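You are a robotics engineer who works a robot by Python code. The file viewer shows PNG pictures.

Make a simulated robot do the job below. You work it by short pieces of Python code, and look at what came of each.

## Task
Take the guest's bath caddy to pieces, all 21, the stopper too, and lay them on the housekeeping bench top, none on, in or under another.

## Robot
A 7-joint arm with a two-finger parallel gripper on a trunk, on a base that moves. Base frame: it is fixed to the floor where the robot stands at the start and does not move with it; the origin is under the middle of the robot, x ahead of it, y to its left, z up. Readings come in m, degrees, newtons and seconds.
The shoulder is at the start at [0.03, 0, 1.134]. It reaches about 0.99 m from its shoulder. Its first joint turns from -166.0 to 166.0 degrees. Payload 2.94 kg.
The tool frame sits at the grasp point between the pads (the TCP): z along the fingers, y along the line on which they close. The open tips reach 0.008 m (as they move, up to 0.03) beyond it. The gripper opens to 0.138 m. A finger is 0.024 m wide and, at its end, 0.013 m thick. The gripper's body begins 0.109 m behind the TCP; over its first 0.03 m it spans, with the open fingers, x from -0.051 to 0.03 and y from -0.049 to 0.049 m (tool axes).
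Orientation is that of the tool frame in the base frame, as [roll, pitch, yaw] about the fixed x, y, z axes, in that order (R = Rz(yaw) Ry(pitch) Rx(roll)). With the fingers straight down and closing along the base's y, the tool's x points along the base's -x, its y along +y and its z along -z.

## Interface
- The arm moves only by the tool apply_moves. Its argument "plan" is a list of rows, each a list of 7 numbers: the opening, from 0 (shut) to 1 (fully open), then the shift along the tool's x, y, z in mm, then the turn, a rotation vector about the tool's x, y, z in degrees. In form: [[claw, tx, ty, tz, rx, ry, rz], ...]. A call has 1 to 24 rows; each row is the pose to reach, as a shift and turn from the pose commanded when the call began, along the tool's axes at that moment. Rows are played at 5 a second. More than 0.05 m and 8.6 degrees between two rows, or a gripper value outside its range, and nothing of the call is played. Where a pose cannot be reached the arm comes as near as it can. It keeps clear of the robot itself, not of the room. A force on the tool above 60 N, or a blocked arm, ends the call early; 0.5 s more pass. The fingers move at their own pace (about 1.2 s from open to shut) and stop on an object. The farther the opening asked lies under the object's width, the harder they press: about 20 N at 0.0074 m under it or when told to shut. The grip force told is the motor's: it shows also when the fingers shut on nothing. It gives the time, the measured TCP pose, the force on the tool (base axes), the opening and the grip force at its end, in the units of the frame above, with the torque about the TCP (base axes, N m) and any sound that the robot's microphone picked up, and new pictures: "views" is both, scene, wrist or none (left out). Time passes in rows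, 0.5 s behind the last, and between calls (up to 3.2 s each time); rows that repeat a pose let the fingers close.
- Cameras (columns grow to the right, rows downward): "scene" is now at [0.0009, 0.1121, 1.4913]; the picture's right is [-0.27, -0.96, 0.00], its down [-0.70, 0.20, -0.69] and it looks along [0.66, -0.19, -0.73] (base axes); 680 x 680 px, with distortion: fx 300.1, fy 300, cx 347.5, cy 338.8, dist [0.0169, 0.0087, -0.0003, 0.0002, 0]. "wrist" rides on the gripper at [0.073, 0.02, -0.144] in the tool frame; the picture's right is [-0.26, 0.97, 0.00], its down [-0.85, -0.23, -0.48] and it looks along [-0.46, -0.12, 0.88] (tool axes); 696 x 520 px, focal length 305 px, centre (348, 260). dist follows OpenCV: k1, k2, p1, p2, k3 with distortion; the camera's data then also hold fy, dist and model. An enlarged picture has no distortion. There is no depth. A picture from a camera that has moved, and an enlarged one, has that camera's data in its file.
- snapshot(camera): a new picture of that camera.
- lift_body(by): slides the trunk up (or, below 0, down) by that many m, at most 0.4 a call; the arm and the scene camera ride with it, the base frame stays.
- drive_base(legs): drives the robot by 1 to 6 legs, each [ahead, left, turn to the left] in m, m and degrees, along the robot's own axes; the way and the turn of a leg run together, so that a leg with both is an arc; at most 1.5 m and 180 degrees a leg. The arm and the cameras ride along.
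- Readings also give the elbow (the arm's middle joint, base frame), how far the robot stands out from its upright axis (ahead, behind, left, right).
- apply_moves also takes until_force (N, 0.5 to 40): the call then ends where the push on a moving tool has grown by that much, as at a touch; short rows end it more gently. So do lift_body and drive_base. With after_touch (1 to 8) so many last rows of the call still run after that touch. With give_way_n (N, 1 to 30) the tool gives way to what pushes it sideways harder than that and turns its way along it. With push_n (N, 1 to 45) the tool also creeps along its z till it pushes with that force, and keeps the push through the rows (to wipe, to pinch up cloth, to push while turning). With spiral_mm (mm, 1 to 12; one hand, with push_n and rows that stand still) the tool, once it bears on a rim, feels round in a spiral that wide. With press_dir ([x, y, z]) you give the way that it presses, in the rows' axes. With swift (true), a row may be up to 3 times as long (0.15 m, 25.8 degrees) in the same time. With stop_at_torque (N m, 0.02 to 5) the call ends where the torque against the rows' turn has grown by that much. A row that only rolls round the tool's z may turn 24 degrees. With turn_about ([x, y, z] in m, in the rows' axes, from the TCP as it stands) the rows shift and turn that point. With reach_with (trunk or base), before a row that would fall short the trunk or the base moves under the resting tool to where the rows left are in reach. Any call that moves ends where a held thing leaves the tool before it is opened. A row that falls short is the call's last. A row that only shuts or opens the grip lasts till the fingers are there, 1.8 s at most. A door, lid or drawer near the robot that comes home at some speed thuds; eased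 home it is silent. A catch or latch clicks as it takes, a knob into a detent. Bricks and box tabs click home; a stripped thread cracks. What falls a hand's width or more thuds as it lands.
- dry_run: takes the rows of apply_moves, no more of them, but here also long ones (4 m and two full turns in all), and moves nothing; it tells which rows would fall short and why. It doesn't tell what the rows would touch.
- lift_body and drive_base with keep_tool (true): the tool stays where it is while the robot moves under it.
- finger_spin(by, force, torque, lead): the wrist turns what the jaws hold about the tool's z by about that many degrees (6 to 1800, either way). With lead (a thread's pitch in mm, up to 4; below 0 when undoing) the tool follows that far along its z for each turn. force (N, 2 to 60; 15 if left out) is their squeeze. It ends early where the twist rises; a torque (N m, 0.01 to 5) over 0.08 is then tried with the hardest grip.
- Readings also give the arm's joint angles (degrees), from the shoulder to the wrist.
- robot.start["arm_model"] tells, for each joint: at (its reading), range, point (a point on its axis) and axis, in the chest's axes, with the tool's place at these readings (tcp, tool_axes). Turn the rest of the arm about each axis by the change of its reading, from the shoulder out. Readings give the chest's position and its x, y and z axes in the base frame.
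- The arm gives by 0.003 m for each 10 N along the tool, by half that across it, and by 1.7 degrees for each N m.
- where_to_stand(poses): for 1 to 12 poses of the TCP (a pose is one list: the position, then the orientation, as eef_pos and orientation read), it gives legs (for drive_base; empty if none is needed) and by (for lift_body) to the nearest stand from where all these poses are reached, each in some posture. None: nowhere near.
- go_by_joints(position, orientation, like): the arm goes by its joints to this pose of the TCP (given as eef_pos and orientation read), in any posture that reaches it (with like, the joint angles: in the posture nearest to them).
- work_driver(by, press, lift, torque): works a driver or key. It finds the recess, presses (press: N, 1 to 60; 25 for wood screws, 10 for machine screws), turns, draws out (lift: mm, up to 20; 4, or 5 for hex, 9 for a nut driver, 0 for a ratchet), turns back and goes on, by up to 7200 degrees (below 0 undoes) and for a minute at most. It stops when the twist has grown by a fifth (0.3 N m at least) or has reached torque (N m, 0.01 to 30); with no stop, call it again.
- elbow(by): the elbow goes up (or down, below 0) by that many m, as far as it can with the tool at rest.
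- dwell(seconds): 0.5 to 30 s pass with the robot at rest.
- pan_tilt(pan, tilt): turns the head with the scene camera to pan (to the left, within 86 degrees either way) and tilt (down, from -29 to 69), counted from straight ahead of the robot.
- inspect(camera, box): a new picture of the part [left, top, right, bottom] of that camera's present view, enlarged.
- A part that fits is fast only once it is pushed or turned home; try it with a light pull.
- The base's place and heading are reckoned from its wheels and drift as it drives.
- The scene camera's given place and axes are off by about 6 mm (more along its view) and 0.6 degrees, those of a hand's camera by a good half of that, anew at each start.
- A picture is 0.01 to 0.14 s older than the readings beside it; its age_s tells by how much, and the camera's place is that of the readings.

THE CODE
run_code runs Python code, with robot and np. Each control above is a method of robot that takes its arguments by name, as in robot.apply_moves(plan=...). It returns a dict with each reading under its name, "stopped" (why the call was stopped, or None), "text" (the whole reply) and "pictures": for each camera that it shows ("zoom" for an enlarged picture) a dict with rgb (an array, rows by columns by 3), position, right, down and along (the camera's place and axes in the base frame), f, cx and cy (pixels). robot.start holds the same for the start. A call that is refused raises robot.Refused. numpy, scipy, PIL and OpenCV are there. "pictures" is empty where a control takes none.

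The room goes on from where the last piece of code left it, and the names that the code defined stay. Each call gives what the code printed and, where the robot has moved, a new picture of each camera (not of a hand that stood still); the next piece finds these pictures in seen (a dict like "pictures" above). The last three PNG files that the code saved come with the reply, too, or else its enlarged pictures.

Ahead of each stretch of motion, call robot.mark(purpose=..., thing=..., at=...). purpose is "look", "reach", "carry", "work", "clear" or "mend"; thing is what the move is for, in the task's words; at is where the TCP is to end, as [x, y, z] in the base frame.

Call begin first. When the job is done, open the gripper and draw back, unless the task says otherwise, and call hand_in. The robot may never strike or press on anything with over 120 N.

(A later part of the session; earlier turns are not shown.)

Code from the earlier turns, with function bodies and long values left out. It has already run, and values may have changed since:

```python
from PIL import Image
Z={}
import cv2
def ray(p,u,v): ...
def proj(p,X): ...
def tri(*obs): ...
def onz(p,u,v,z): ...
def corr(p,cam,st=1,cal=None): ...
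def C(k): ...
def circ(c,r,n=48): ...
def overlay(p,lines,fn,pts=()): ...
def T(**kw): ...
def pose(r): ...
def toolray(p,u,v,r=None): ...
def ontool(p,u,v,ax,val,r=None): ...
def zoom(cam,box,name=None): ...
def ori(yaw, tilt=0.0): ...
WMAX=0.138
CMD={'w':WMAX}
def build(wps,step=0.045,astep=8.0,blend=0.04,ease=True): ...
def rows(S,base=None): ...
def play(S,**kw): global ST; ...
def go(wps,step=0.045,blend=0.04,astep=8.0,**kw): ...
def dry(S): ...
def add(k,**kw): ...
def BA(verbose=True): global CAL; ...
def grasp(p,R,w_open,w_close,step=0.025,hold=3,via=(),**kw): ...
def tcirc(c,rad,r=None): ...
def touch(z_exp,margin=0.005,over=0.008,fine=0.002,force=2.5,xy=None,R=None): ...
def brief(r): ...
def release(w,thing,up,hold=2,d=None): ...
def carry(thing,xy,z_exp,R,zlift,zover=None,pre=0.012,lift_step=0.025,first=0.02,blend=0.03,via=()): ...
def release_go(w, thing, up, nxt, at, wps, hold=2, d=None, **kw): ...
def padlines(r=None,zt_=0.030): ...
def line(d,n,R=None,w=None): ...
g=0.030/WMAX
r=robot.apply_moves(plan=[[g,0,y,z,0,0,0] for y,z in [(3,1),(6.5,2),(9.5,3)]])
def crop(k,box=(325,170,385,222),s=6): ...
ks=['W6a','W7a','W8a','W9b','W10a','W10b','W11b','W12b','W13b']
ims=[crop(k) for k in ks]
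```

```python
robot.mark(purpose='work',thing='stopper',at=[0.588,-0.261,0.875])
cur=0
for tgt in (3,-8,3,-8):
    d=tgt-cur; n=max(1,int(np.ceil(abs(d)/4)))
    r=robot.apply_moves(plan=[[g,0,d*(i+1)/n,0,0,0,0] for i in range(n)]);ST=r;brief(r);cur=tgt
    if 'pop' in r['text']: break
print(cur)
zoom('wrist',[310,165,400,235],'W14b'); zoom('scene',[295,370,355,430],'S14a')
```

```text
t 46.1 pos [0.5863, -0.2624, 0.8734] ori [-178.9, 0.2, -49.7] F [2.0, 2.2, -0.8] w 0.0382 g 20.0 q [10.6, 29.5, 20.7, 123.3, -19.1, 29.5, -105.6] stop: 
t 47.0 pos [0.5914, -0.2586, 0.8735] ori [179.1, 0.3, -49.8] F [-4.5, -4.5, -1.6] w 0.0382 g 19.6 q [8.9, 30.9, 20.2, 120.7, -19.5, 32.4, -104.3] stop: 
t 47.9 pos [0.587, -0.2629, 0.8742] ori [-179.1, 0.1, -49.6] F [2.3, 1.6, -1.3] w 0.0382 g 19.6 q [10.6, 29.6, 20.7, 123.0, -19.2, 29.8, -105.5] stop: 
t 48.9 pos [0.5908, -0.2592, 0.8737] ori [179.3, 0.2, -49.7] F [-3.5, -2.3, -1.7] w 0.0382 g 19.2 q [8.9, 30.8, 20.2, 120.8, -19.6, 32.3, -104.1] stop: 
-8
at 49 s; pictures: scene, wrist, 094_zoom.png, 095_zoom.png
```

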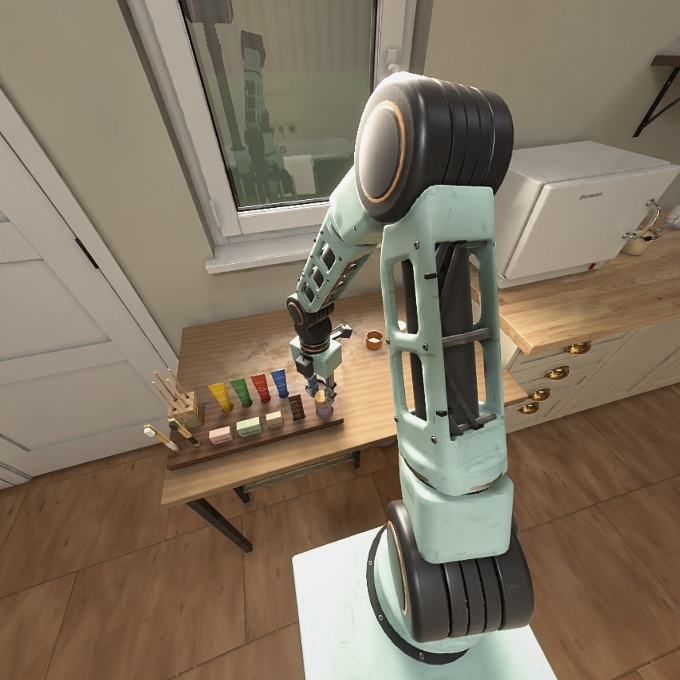

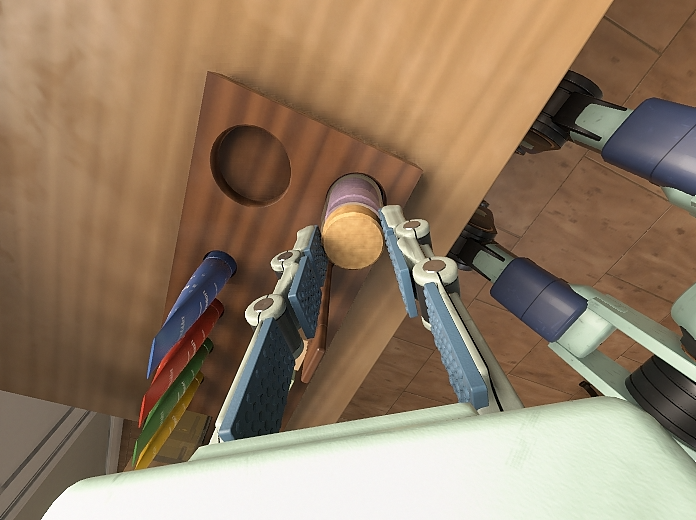

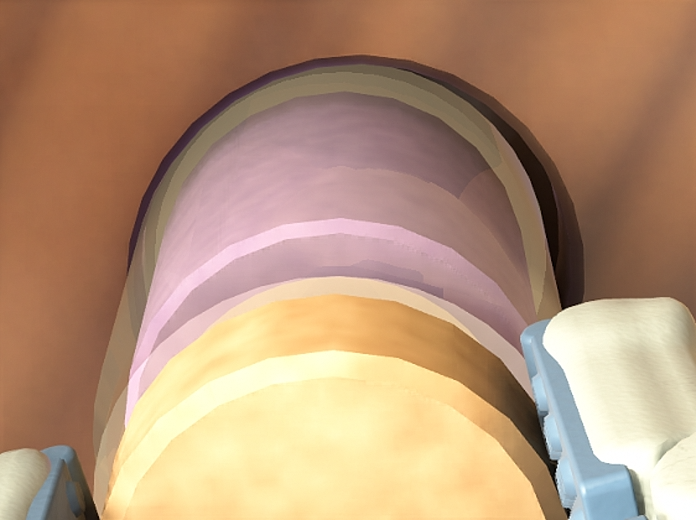

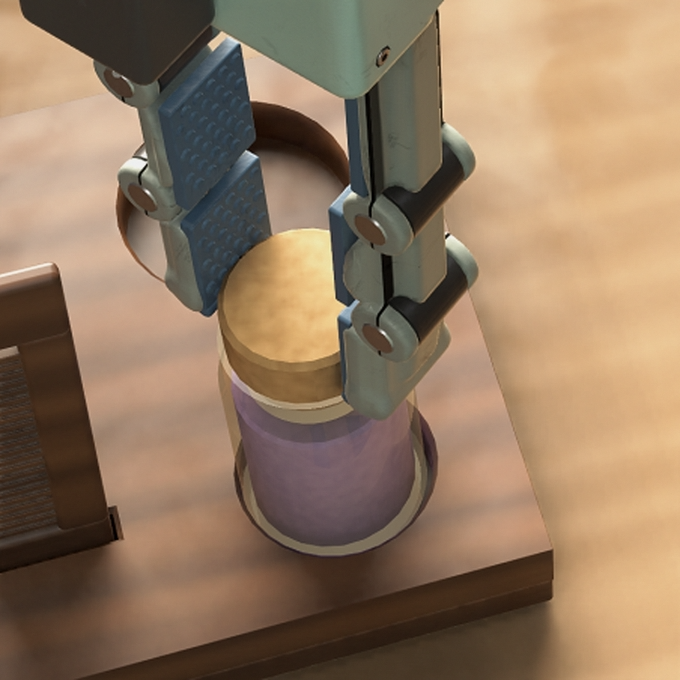

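```python
r=robot.apply_moves(plan=[[g,0,-0.5,-1.2,0,0,0],[g,0,-1,-2.5,0,0,0]]);ST=r;brief(r)
for i in range(3):
    if 'pop' in r['text']: break
    r=robot.dwell(seconds=1.5);ST=r;brief(r);print(r['wrist_torque'])
zoom('wrist',[310,165,400,235],'W15b'); zoom('scene',[295,370,355,430],'S15a')
```

```text
t 49.7 pos [0.5917, -0.2578, 0.8766] ori [179.2, 0.3, -49.9] F [-3.2, -3.7, -1.7] w 0.0382 g 19.0 q [8.9, 30.7, 20.4, 120.5, -19.5, 32.8, -104.2] stop: 
t 51.2 pos [0.5917, -0.2578, 0.8767] ori [179.2, 0.3, -49.9] F [-3.71, -3.23, -2.09] w 0.0382 g 19.6 q [8.9, 30.7, 20.3, 120.5, -19.5, 32.8, -104.2] stop: 
[-0.3, 0.31, 0.0]
t 52.7 pos [0.5917, -0.2578, 0.8767] ori [179.2, 0.3, -49.9] F [-3.48, -3.01, -2.06] w 0.0382 g 19.6 q [8.9, 30.7, 20.3, 120.5, -19.5, 32.8, -104.2] stop: 
[-0.28, 0.3, -0.06]
t 54.2 pos [0.5917, -0.2578, 0.8768] ori [179.2, 0.3, -49.9] F [-3.72, -2.94, -1.81] w 0.0382 g 19.6 q [8.9, 30.7, 20.3, 120.5, -19.5, 32.8, -104.2] stop: 
[-0.25, 0.33, -0.01]
at 54 s; pictures: scene, wrist, 101_zoom.png, 102_zoom.png
```

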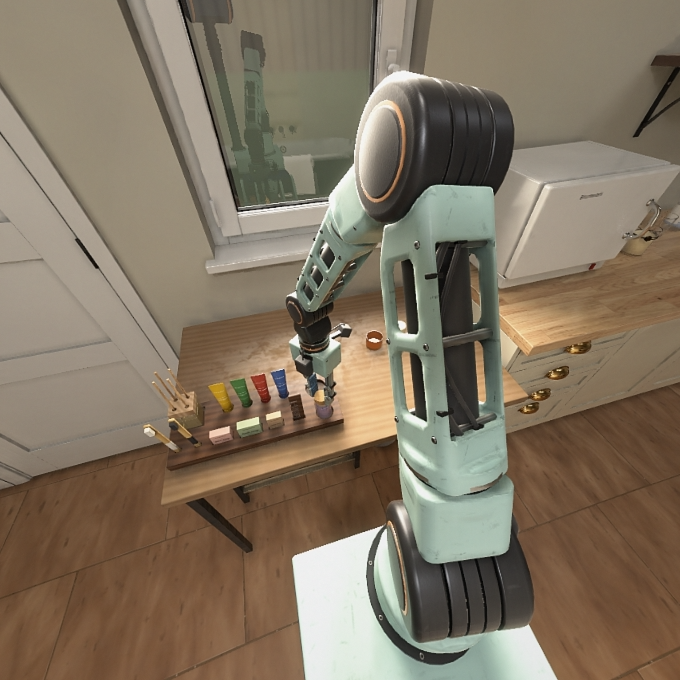

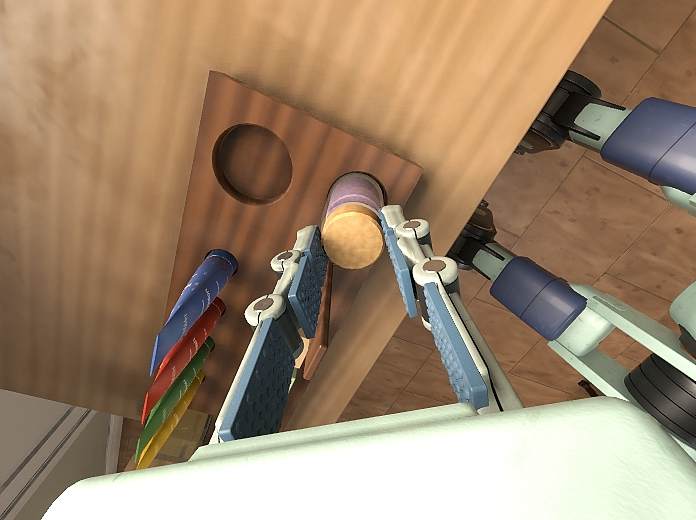

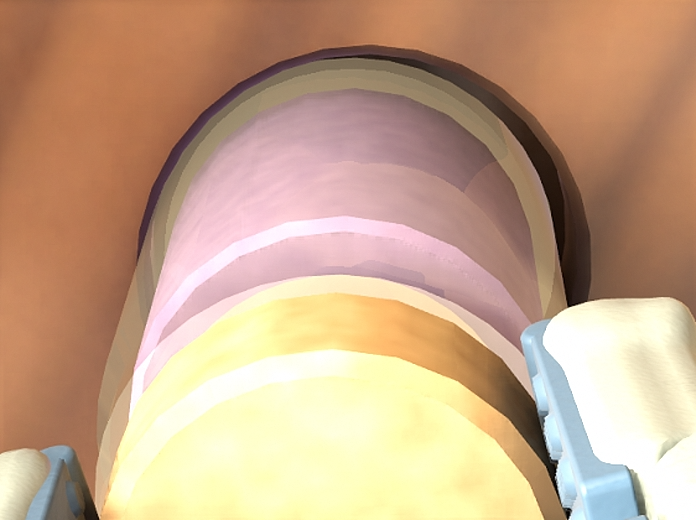

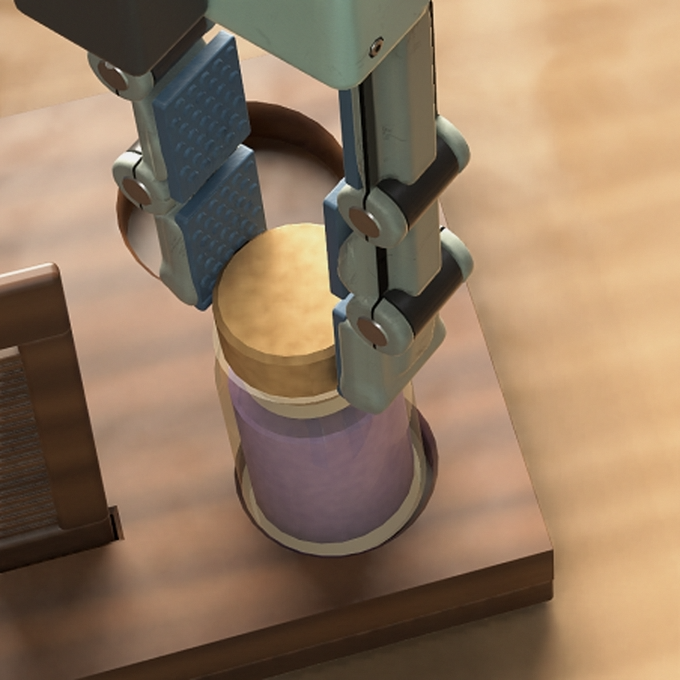

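```python
g=0.022/WMAX; CMD['w']=0.022
r=robot.apply_moves(plan=[[g,0,3,2,0,0,0],[g,0,5,5,0,0,0],[g,0,6,7.5,0,0,0]]);ST=r;brief(r);print(r['wrist_torque'])
zoom('wrist',[310,165,400,235],'W16b'); zoom('scene',[295,370,355,430],'S16a')
```

```text
t 55.1 pos [0.5898, -0.2599, 0.8696] ori [-179.6, 0.0, -49.8] F [1.3, 0.3, 0.8] w 0.0382 g 19.8 q [9.5, 30.7, 20.2, 122.0, -19.9, 30.1, -104.4] stop: 
[0.02, -0.06, 0.02]
at 55 s; pictures: scene, wrist, 105_zoom.png, 106_zoom.png
```

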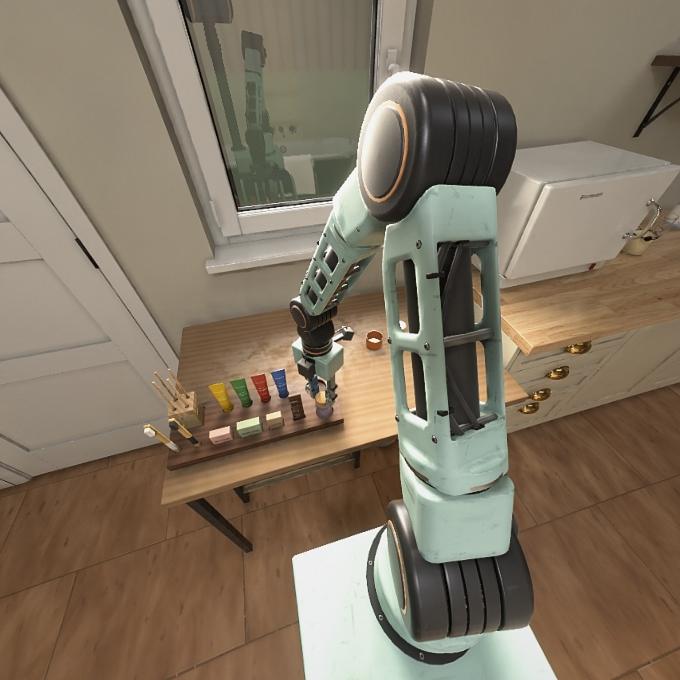

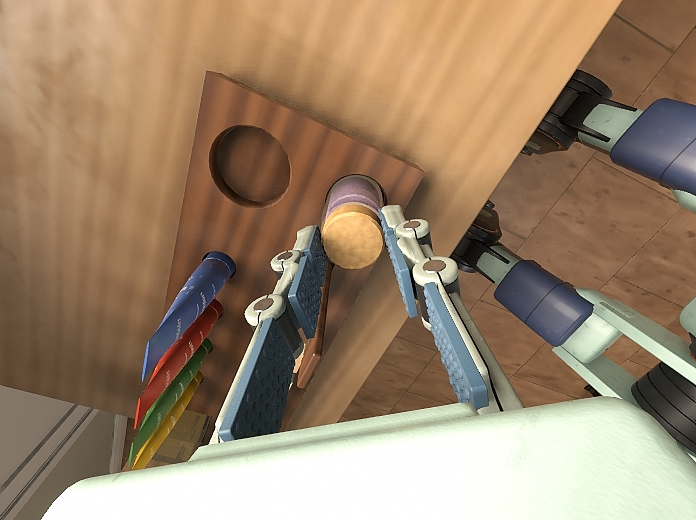

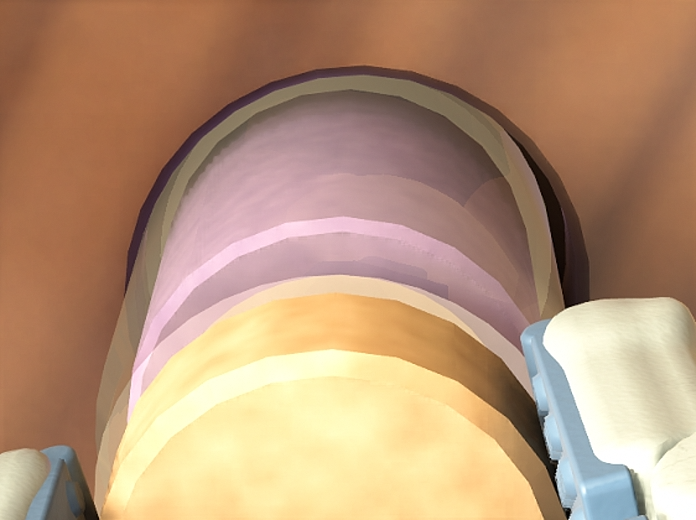

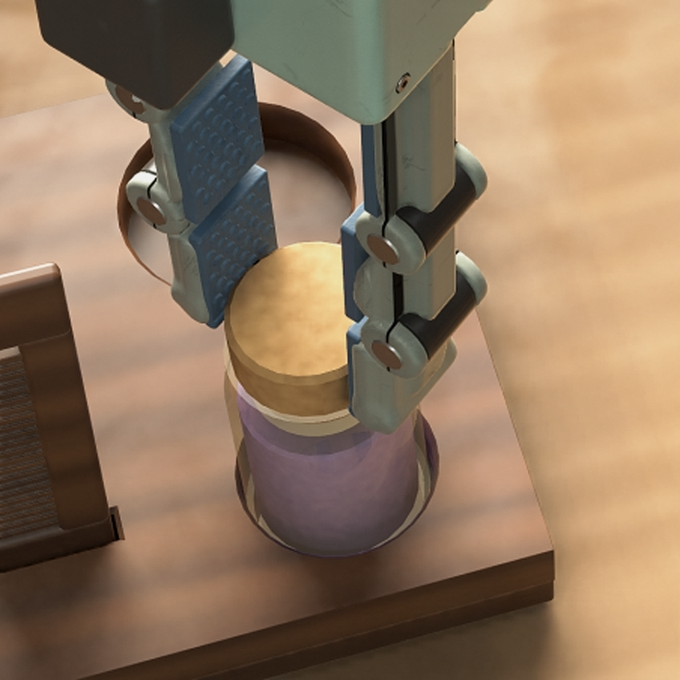

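```python
r=robot.apply_moves(plan=[[g,0,y,z,0,0,0] for y,z in [(-4,-0.3),(-8,-1),(-9.5,-2.2),(-10.5,-3.4),(-11.2,-4.6)]]);ST=r;brief(r);print(r['wrist_torque'])
if 'pop' not in r['text']:
    r=robot.apply_moves(plan=[[g,0,y,z,0,0,0] for y,z in [(-.6,-1),(-1.2,-2),(-1.8,-3),(-2.4,-4),(-2.4,-4),(-2.4,-4)]]);ST=r;brief(r);print(r['wrist_torque'])
zoom('wrist',[290,160,420,280],'W17b'); zoom('scene',[295,370,355,430],'S17a')
```

```text
t 56.5 pos [0.5942, -0.2536, 0.8736] ori [179.2, 0.3, -49.7] F [-4.2, -3.9, -2.7] w 0.0384 g 19.5 q [8.2, 31.4, 20.2, 119.7, -19.8, 33.0, -103.6] stop: 
[-0.27, 0.39, 0.0]
t 57.8 pos [0.5972, -0.2532, 0.8769] ori [179.3, 0.3, -49.7] F [-4.48, -3.34, -2.58] w 0.0389 g 19.8 q [8.4, 31.1, 20.6, 119.3, -19.4, 33.7, -103.9] stop: 
[-0.27, 0.4, 0.0]
at 58 s; pictures: scene, wrist, 110_zoom.png, 111_zoom.png
```

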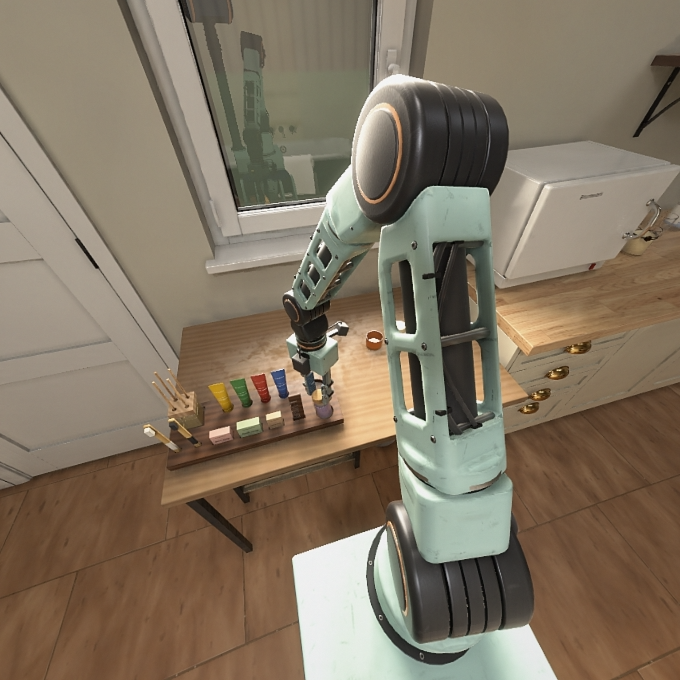

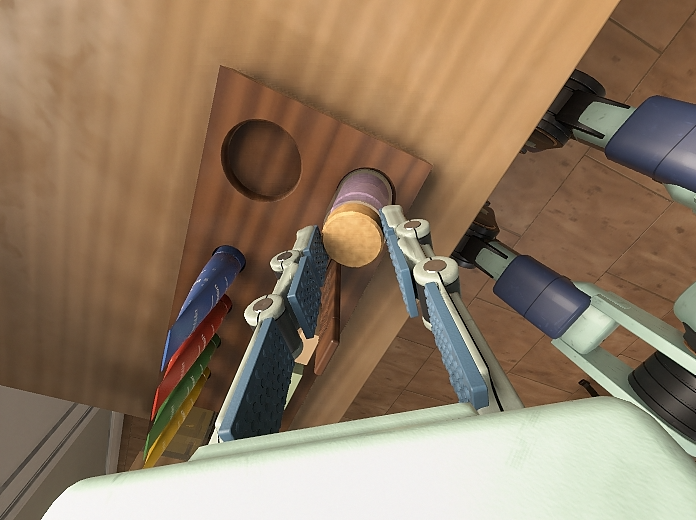

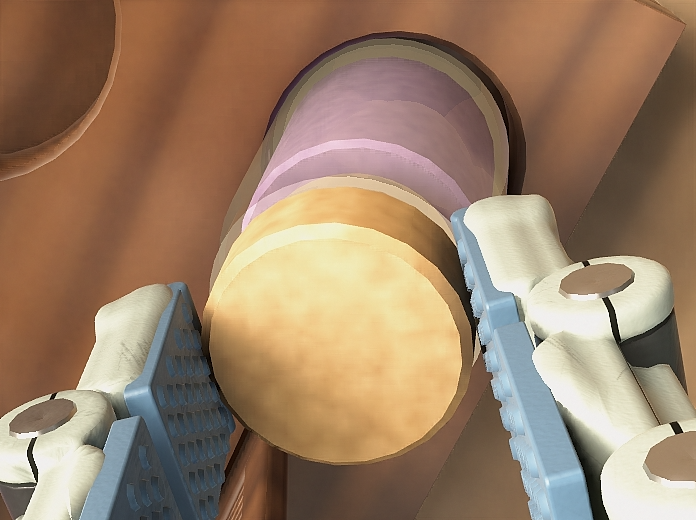

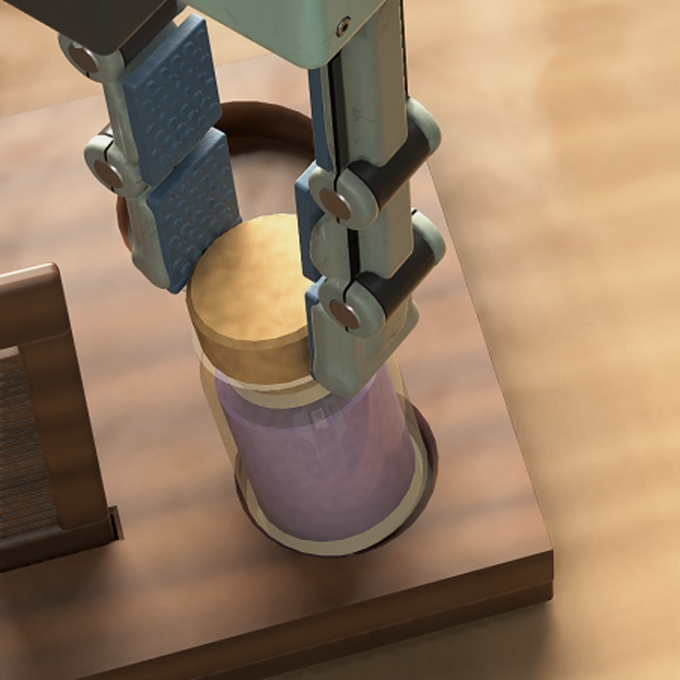

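```python
robot.mark(purpose='mend',thing='stopper',at=[0.5875,-0.2615,0.868])
g2=0.0395/WMAX
r=robot.apply_moves(plan=[[g,0,3.5,1.5,0,0,0],[g,0,6,3.5,0,0,0],[g2,0,6.5,4,0,0,0],[g2,0,8,5,0,0,0],[g2,0,11,7,0,0,0],[g2,0,14,9,0,0,0],[g2,0,16.5,10,0,0,0]]);ST=r;CMD['w']=0.0395;brief(r);print(r['wrist_torque'])
zoom('wrist',[290,160,420,280],'W18b'); zoom('scene',[295,370,355,430],'S18a')
```

```text
t 59.5 pos [0.5863, -0.262, 0.8665] ori [-179.6, 0.1, -49.8] F [-0.8, 0.3, -0.1] w 0.0396 g 0.0 q [9.5, 30.8, 20.0, 122.5, -20.2, 29.7, -104.2] stop: 
[-0.02, -0.01, 0.05]
at 60 s; pictures: scene, wrist, 114_zoom.png, 115_zoom.png
```

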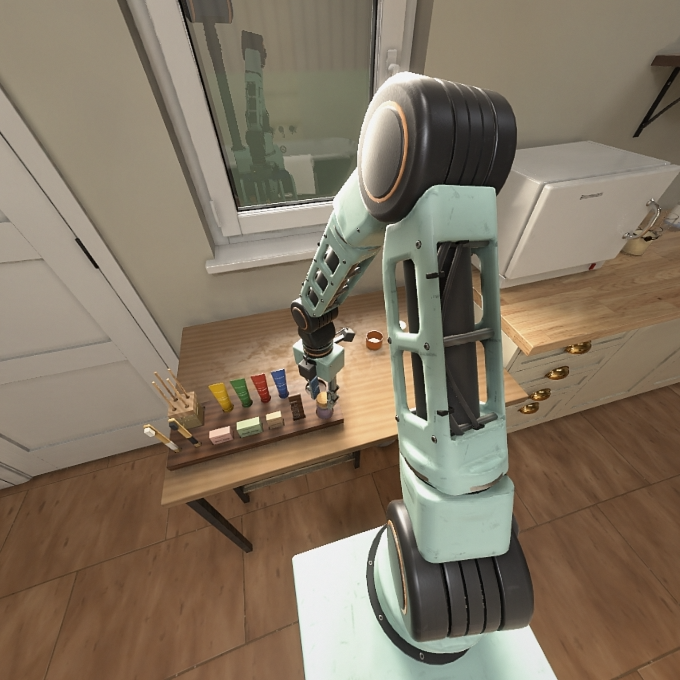

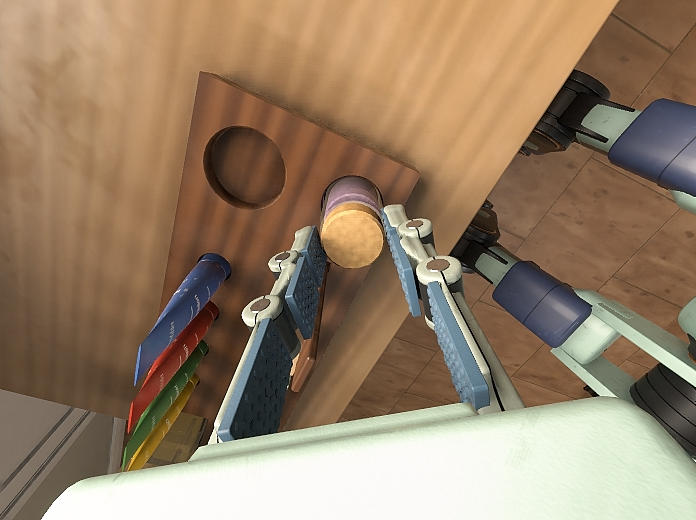

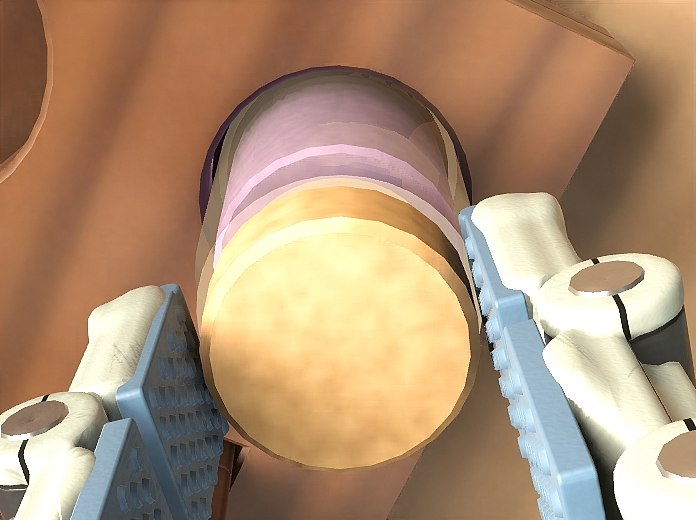

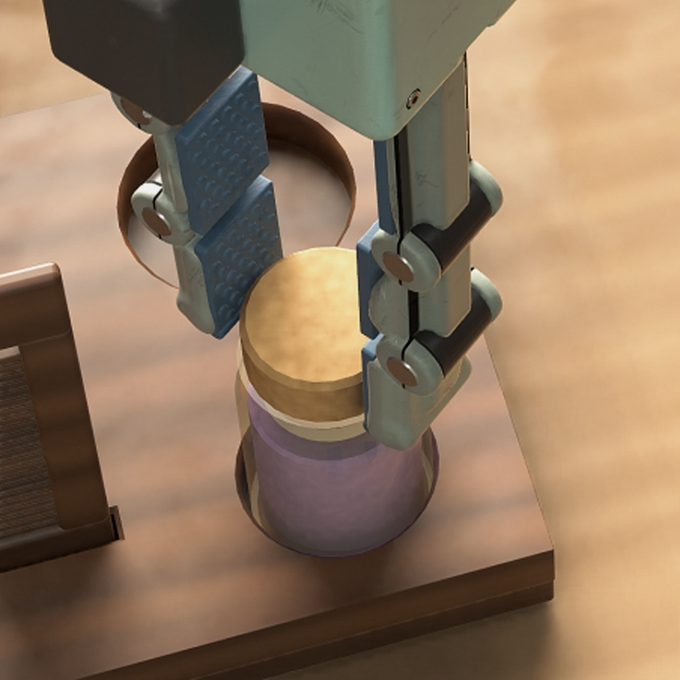

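```python
robot.mark(purpose='work',thing='stopper',at=[0.5863,-0.262,0.864])
r=robot.apply_moves(plan=[[g2,0,0,z,0,0,0] for z in (2,4,6,8)],until_force=30);ST=r;brief(r);print(r['wrist_torque'])
zoom('wrist',[290,160,420,280],'W19b'); zoom('scene',[295,370,355,430],'S19a')
```

```text
t 60.7 pos [0.5876, -0.2628, 0.8607] ori [-179.7, 0.1, -49.8] F [-0.6, -0.7, 1.7] w 0.0408 g 1.8 q [8.9, 31.8, 19.4, 122.4, -20.9, 28.9, -103.7] stop: 
[0.02, 0.0, 0.01]
at 61 s; pictures: scene, wrist, 118_zoom.png, 119_zoom.png
```

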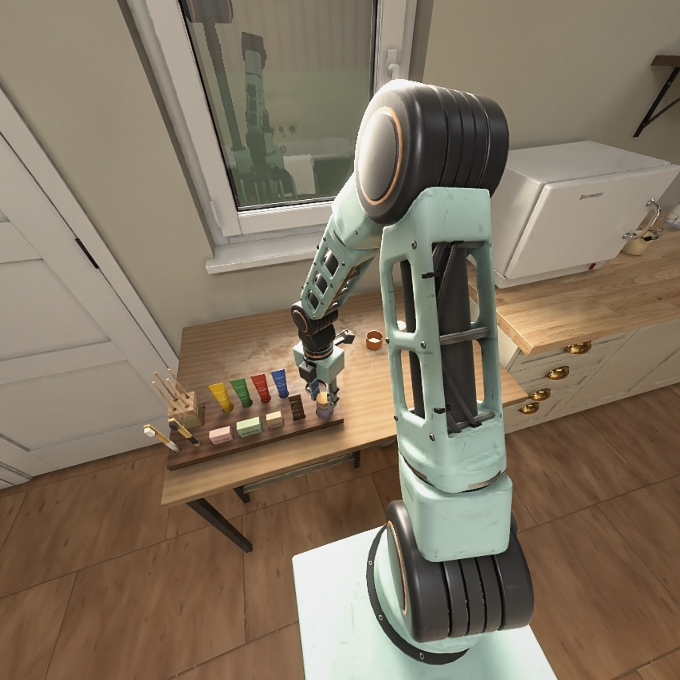

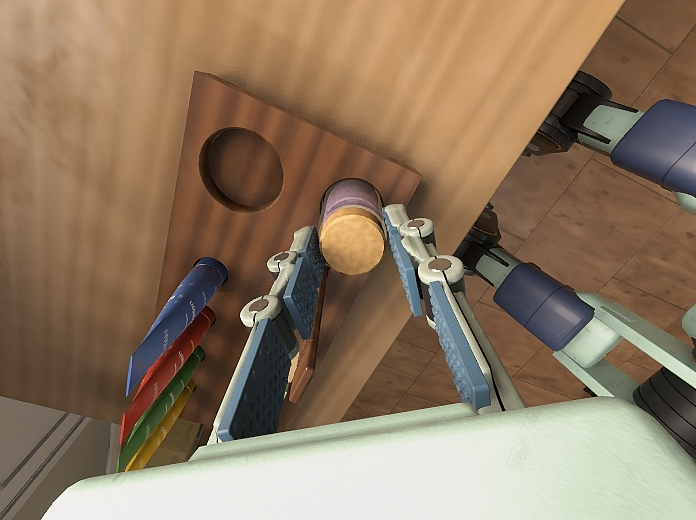

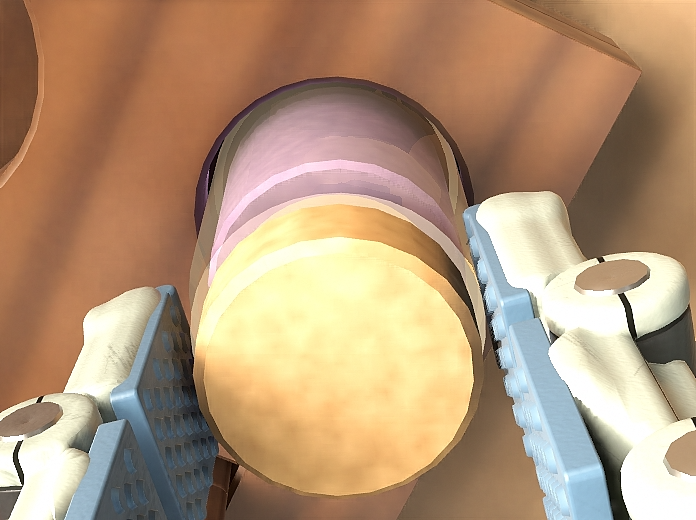

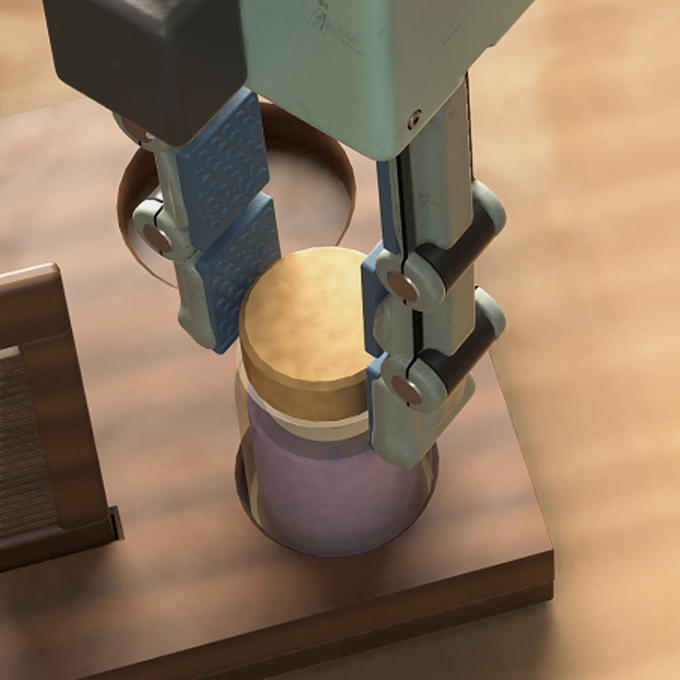

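```python
g3=0.0363/WMAX
r=robot.apply_moves(plan=[[g2,0,0,-4,0,0,0],[g3,0,0,-7.5,0,0,0]]);ST=r;CMD['w']=0.0363;brief(r)
z0=r['eef_pos'][2]; d=(z0-0.859)*1000
n=int(np.ceil(d/1.5))
r=robot.apply_moves(plan=[[g3,0,0,d*(i+1)/n,0,0,0] for i in range(n)],until_force=30);ST=r;brief(r);print(r['wrist_torque'])
zoom('wrist',[290,160,420,280],'W20b'); zoom('scene',[295,370,355,430],'S20a')
```

```text
t 61.9 pos [0.5863, -0.2621, 0.8679] ori [-179.7, 0.1, -49.8] F [0.7, 0.2, -1.7] w 0.0408 g 11.2 q [9.5, 30.8, 20.0, 122.5, -20.4, 29.6, -104.1] stop: 
t 63.3 pos [0.5873, -0.261, 0.8609] ori [-179.7, 0.1, -49.7] F [-1.0, -0.6, 7.4] w 0.0408 g 11.0 q [8.9, 31.9, 19.4, 122.3, -21.0, 28.8, -103.6] stop: 
[-0.05, 0.07, -0.03]
at 63 s; pictures: scene, wrist, 123_zoom.png, 124_zoom.png
```

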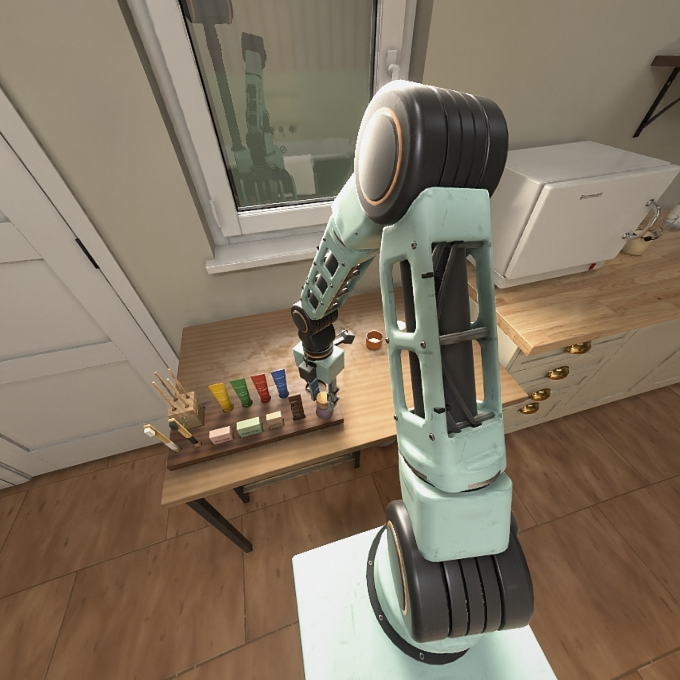

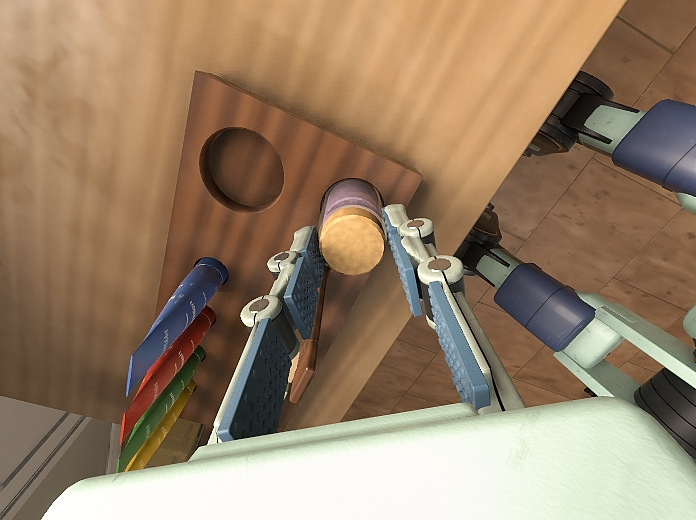

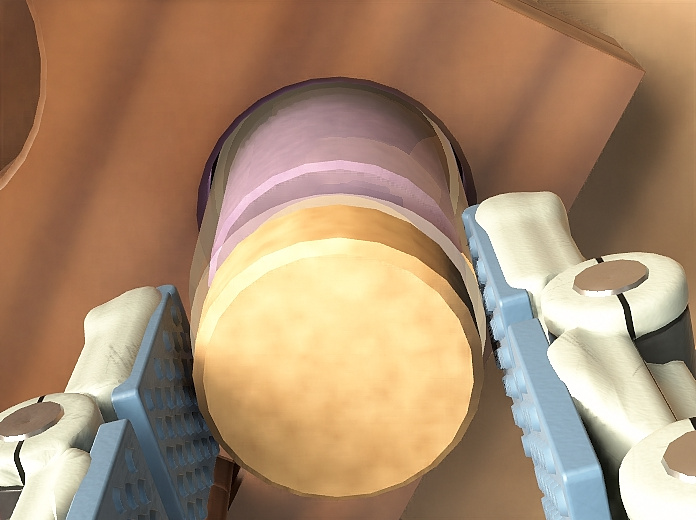

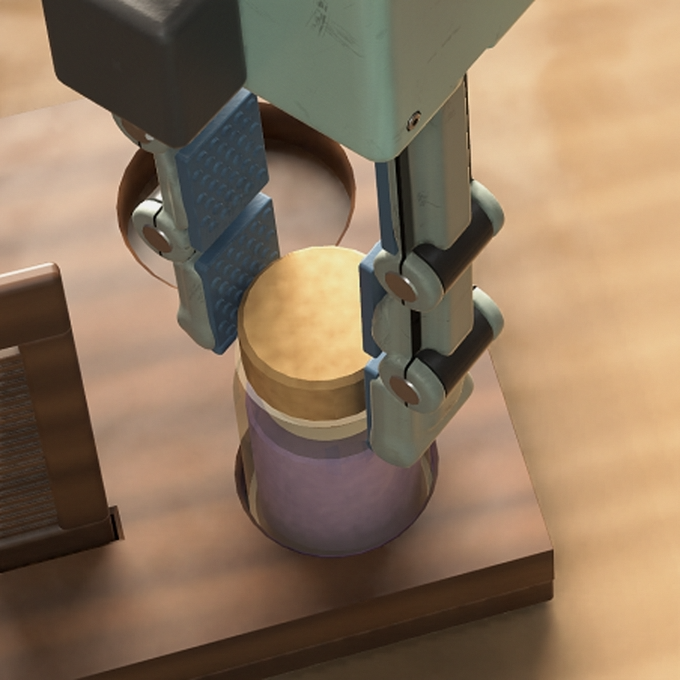

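```python
g4=0.044/WMAX
r=robot.apply_moves(plan=[[g4,0,0,-2,0,0,0],[g4,0,0,-2.5,0,0,0],[g4,0,0,-8,0,0,0]]);ST=r;brief(r)
r=robot.apply_moves(plan=[[g3,0,0,0,0,0,0]]);ST=r;brief(r)
if r['width']<0.039:
    z0=r['eef_pos'][2]; d=(z0-0.858)*1000
    n=int(np.ceil(d/1.5))
    r=robot.apply_moves(plan=[[g3,0,0,d*(i+1)/n,0,0,0] for i in range(n)],until_force=30);ST=r;brief(r);print(r['wrist_torque'])
zoom('wrist',[290,160,420,280],'W21b'); zoom('scene',[295,370,355,430],'S21a')
```

```text
t 64.3 pos [0.5853, -0.2628, 0.8658] ori [-179.7, 0.1, -49.8] F [-0.3, 0.6, -0.5] w 0.0436 g 0.1 q [9.5, 30.9, 20.0, 122.7, -20.6, 29.4, -103.9] stop: 
t 65.1 pos [0.5869, -0.2623, 0.8665] ori [-179.6, 0.0, -49.7] F [-0.13, 0.18, 0.3] w 0.0388 g 5.4 q [9.5, 30.9, 20.0, 122.6, -20.5, 29.4, -104.0] stop: 
t 66.5 pos [0.587, -0.2622, 0.8663] ori [-179.7, -0.2, -49.7] F [-2.9, 0.0, 22.3] w 0.0385 g 5.0 q [9.2, 31.2, 19.8, 122.4, -20.8, 29.3, -103.7] stop: 
[-0.08, 0.15, -0.02]
at 67 s; pictures: scene, wrist, 129_zoom.png, 130_zoom.png
```

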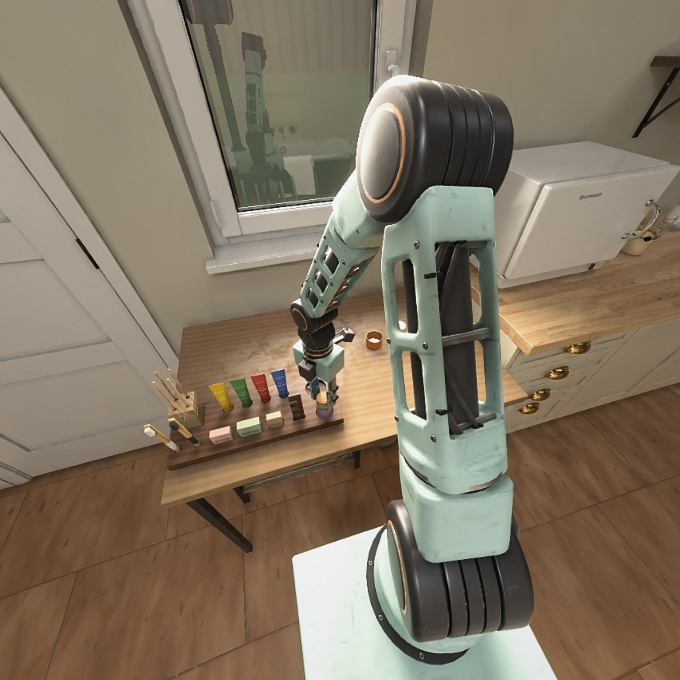

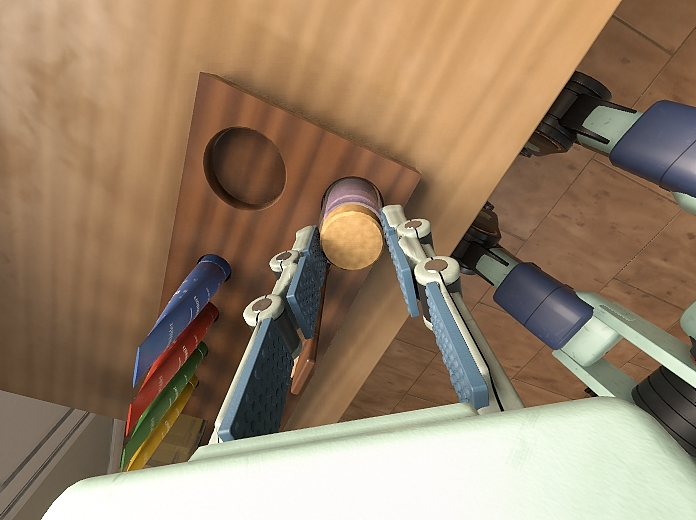

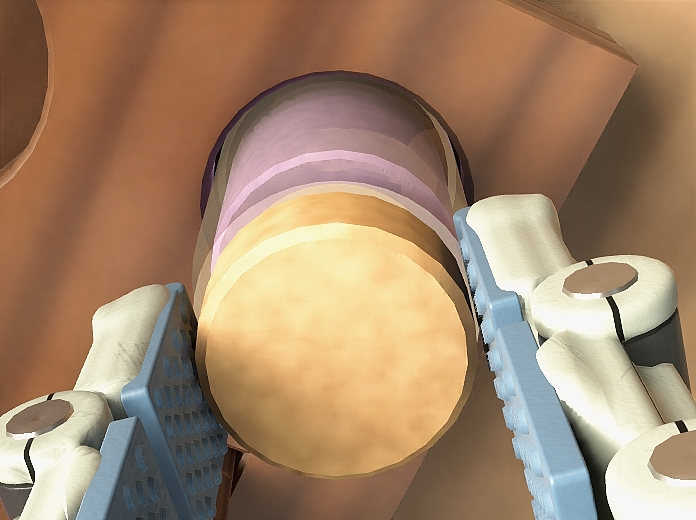

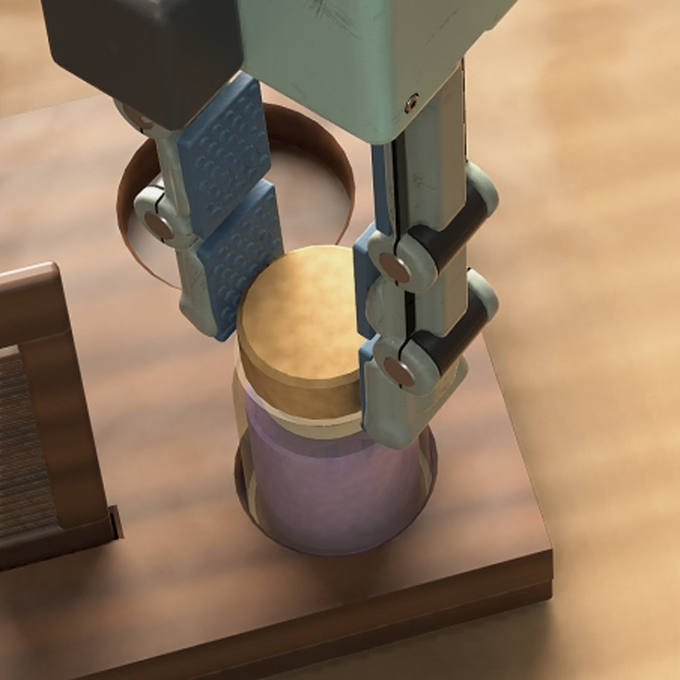

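```python
g=0.029/WMAX; CMD['w']=0.029
r=robot.apply_moves(plan=[[g,0,0,0,0,0,0],[g,0,0,-12.5,0,0,0]]);ST=r;brief(r);print(r['wrist_torque'])
zoom('wrist',[290,160,420,280],'W22b'); zoom('scene',[295,370,355,430],'S22a')
```

```text
t 67.6 pos [0.5877, -0.2611, 0.8689] ori [-179.9, 0.2, -49.6] F [0.2, -0.5, -0.9] w 0.0381 g 17.1 q [10.0, 30.7, 20.6, 122.2, -20.2, 30.4, -104.4] stop: 
   > heard: pop
[-0.03, 0.0, 0.03]
at 68 s; pictures: scene, wrist, 133_zoom.png, 134_zoom.png
```

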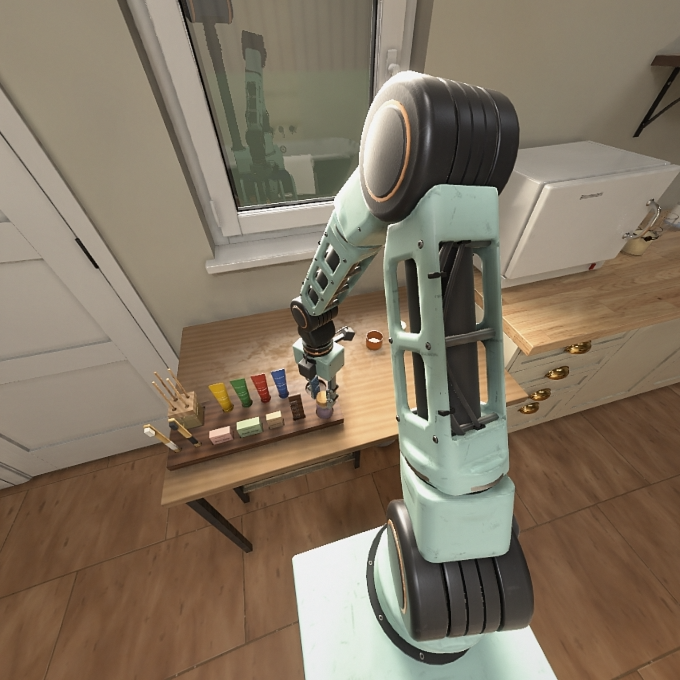

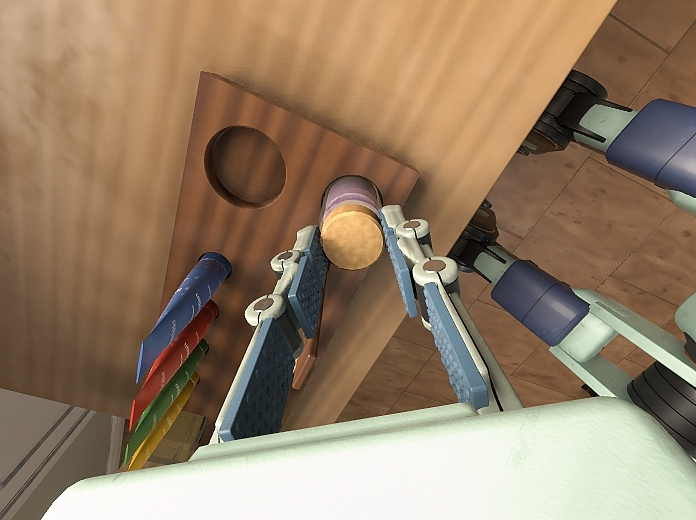

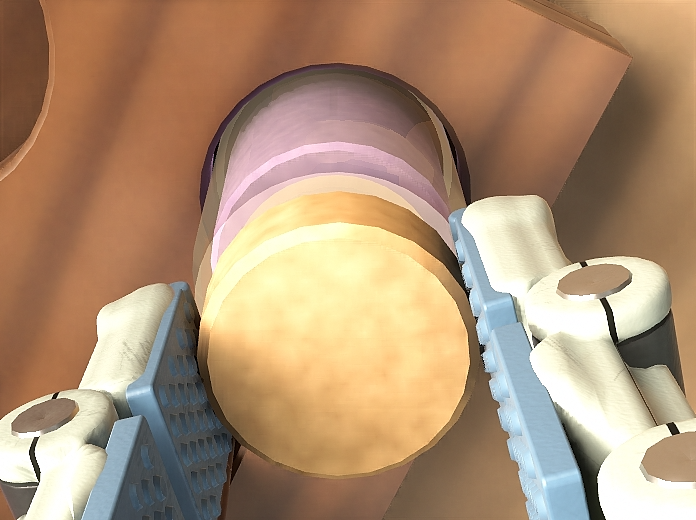

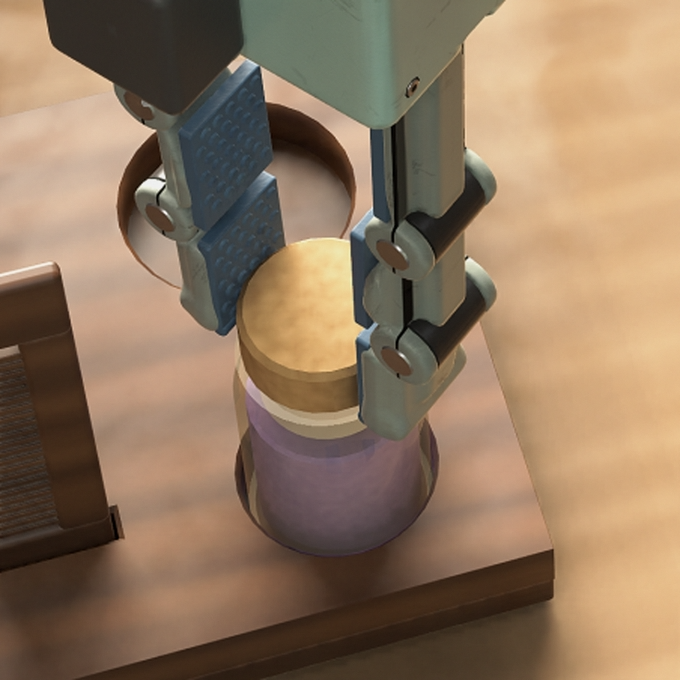

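```python
r=robot.apply_moves(plan=[[g,0,0,z,0,0,0] for z in (-4,-9,-15)]);ST=r;brief(r)
zoom('wrist',[290,160,420,280],'W23b'); zoom('scene',[295,370,355,430],'S23a')
```

```text
t 68.6 pos [0.5874, -0.2623, 0.8854] ori [-179.9, 0.2, -49.7] F [-0.3, 0.0, 0.1] w 0.0381 g 17.4 q [11.3, 28.6, 21.9, 122.2, -18.8, 32.5, -105.6] stop:
at 69 s; pictures: scene, wrist, 137_zoom.png, 138_zoom.png
```

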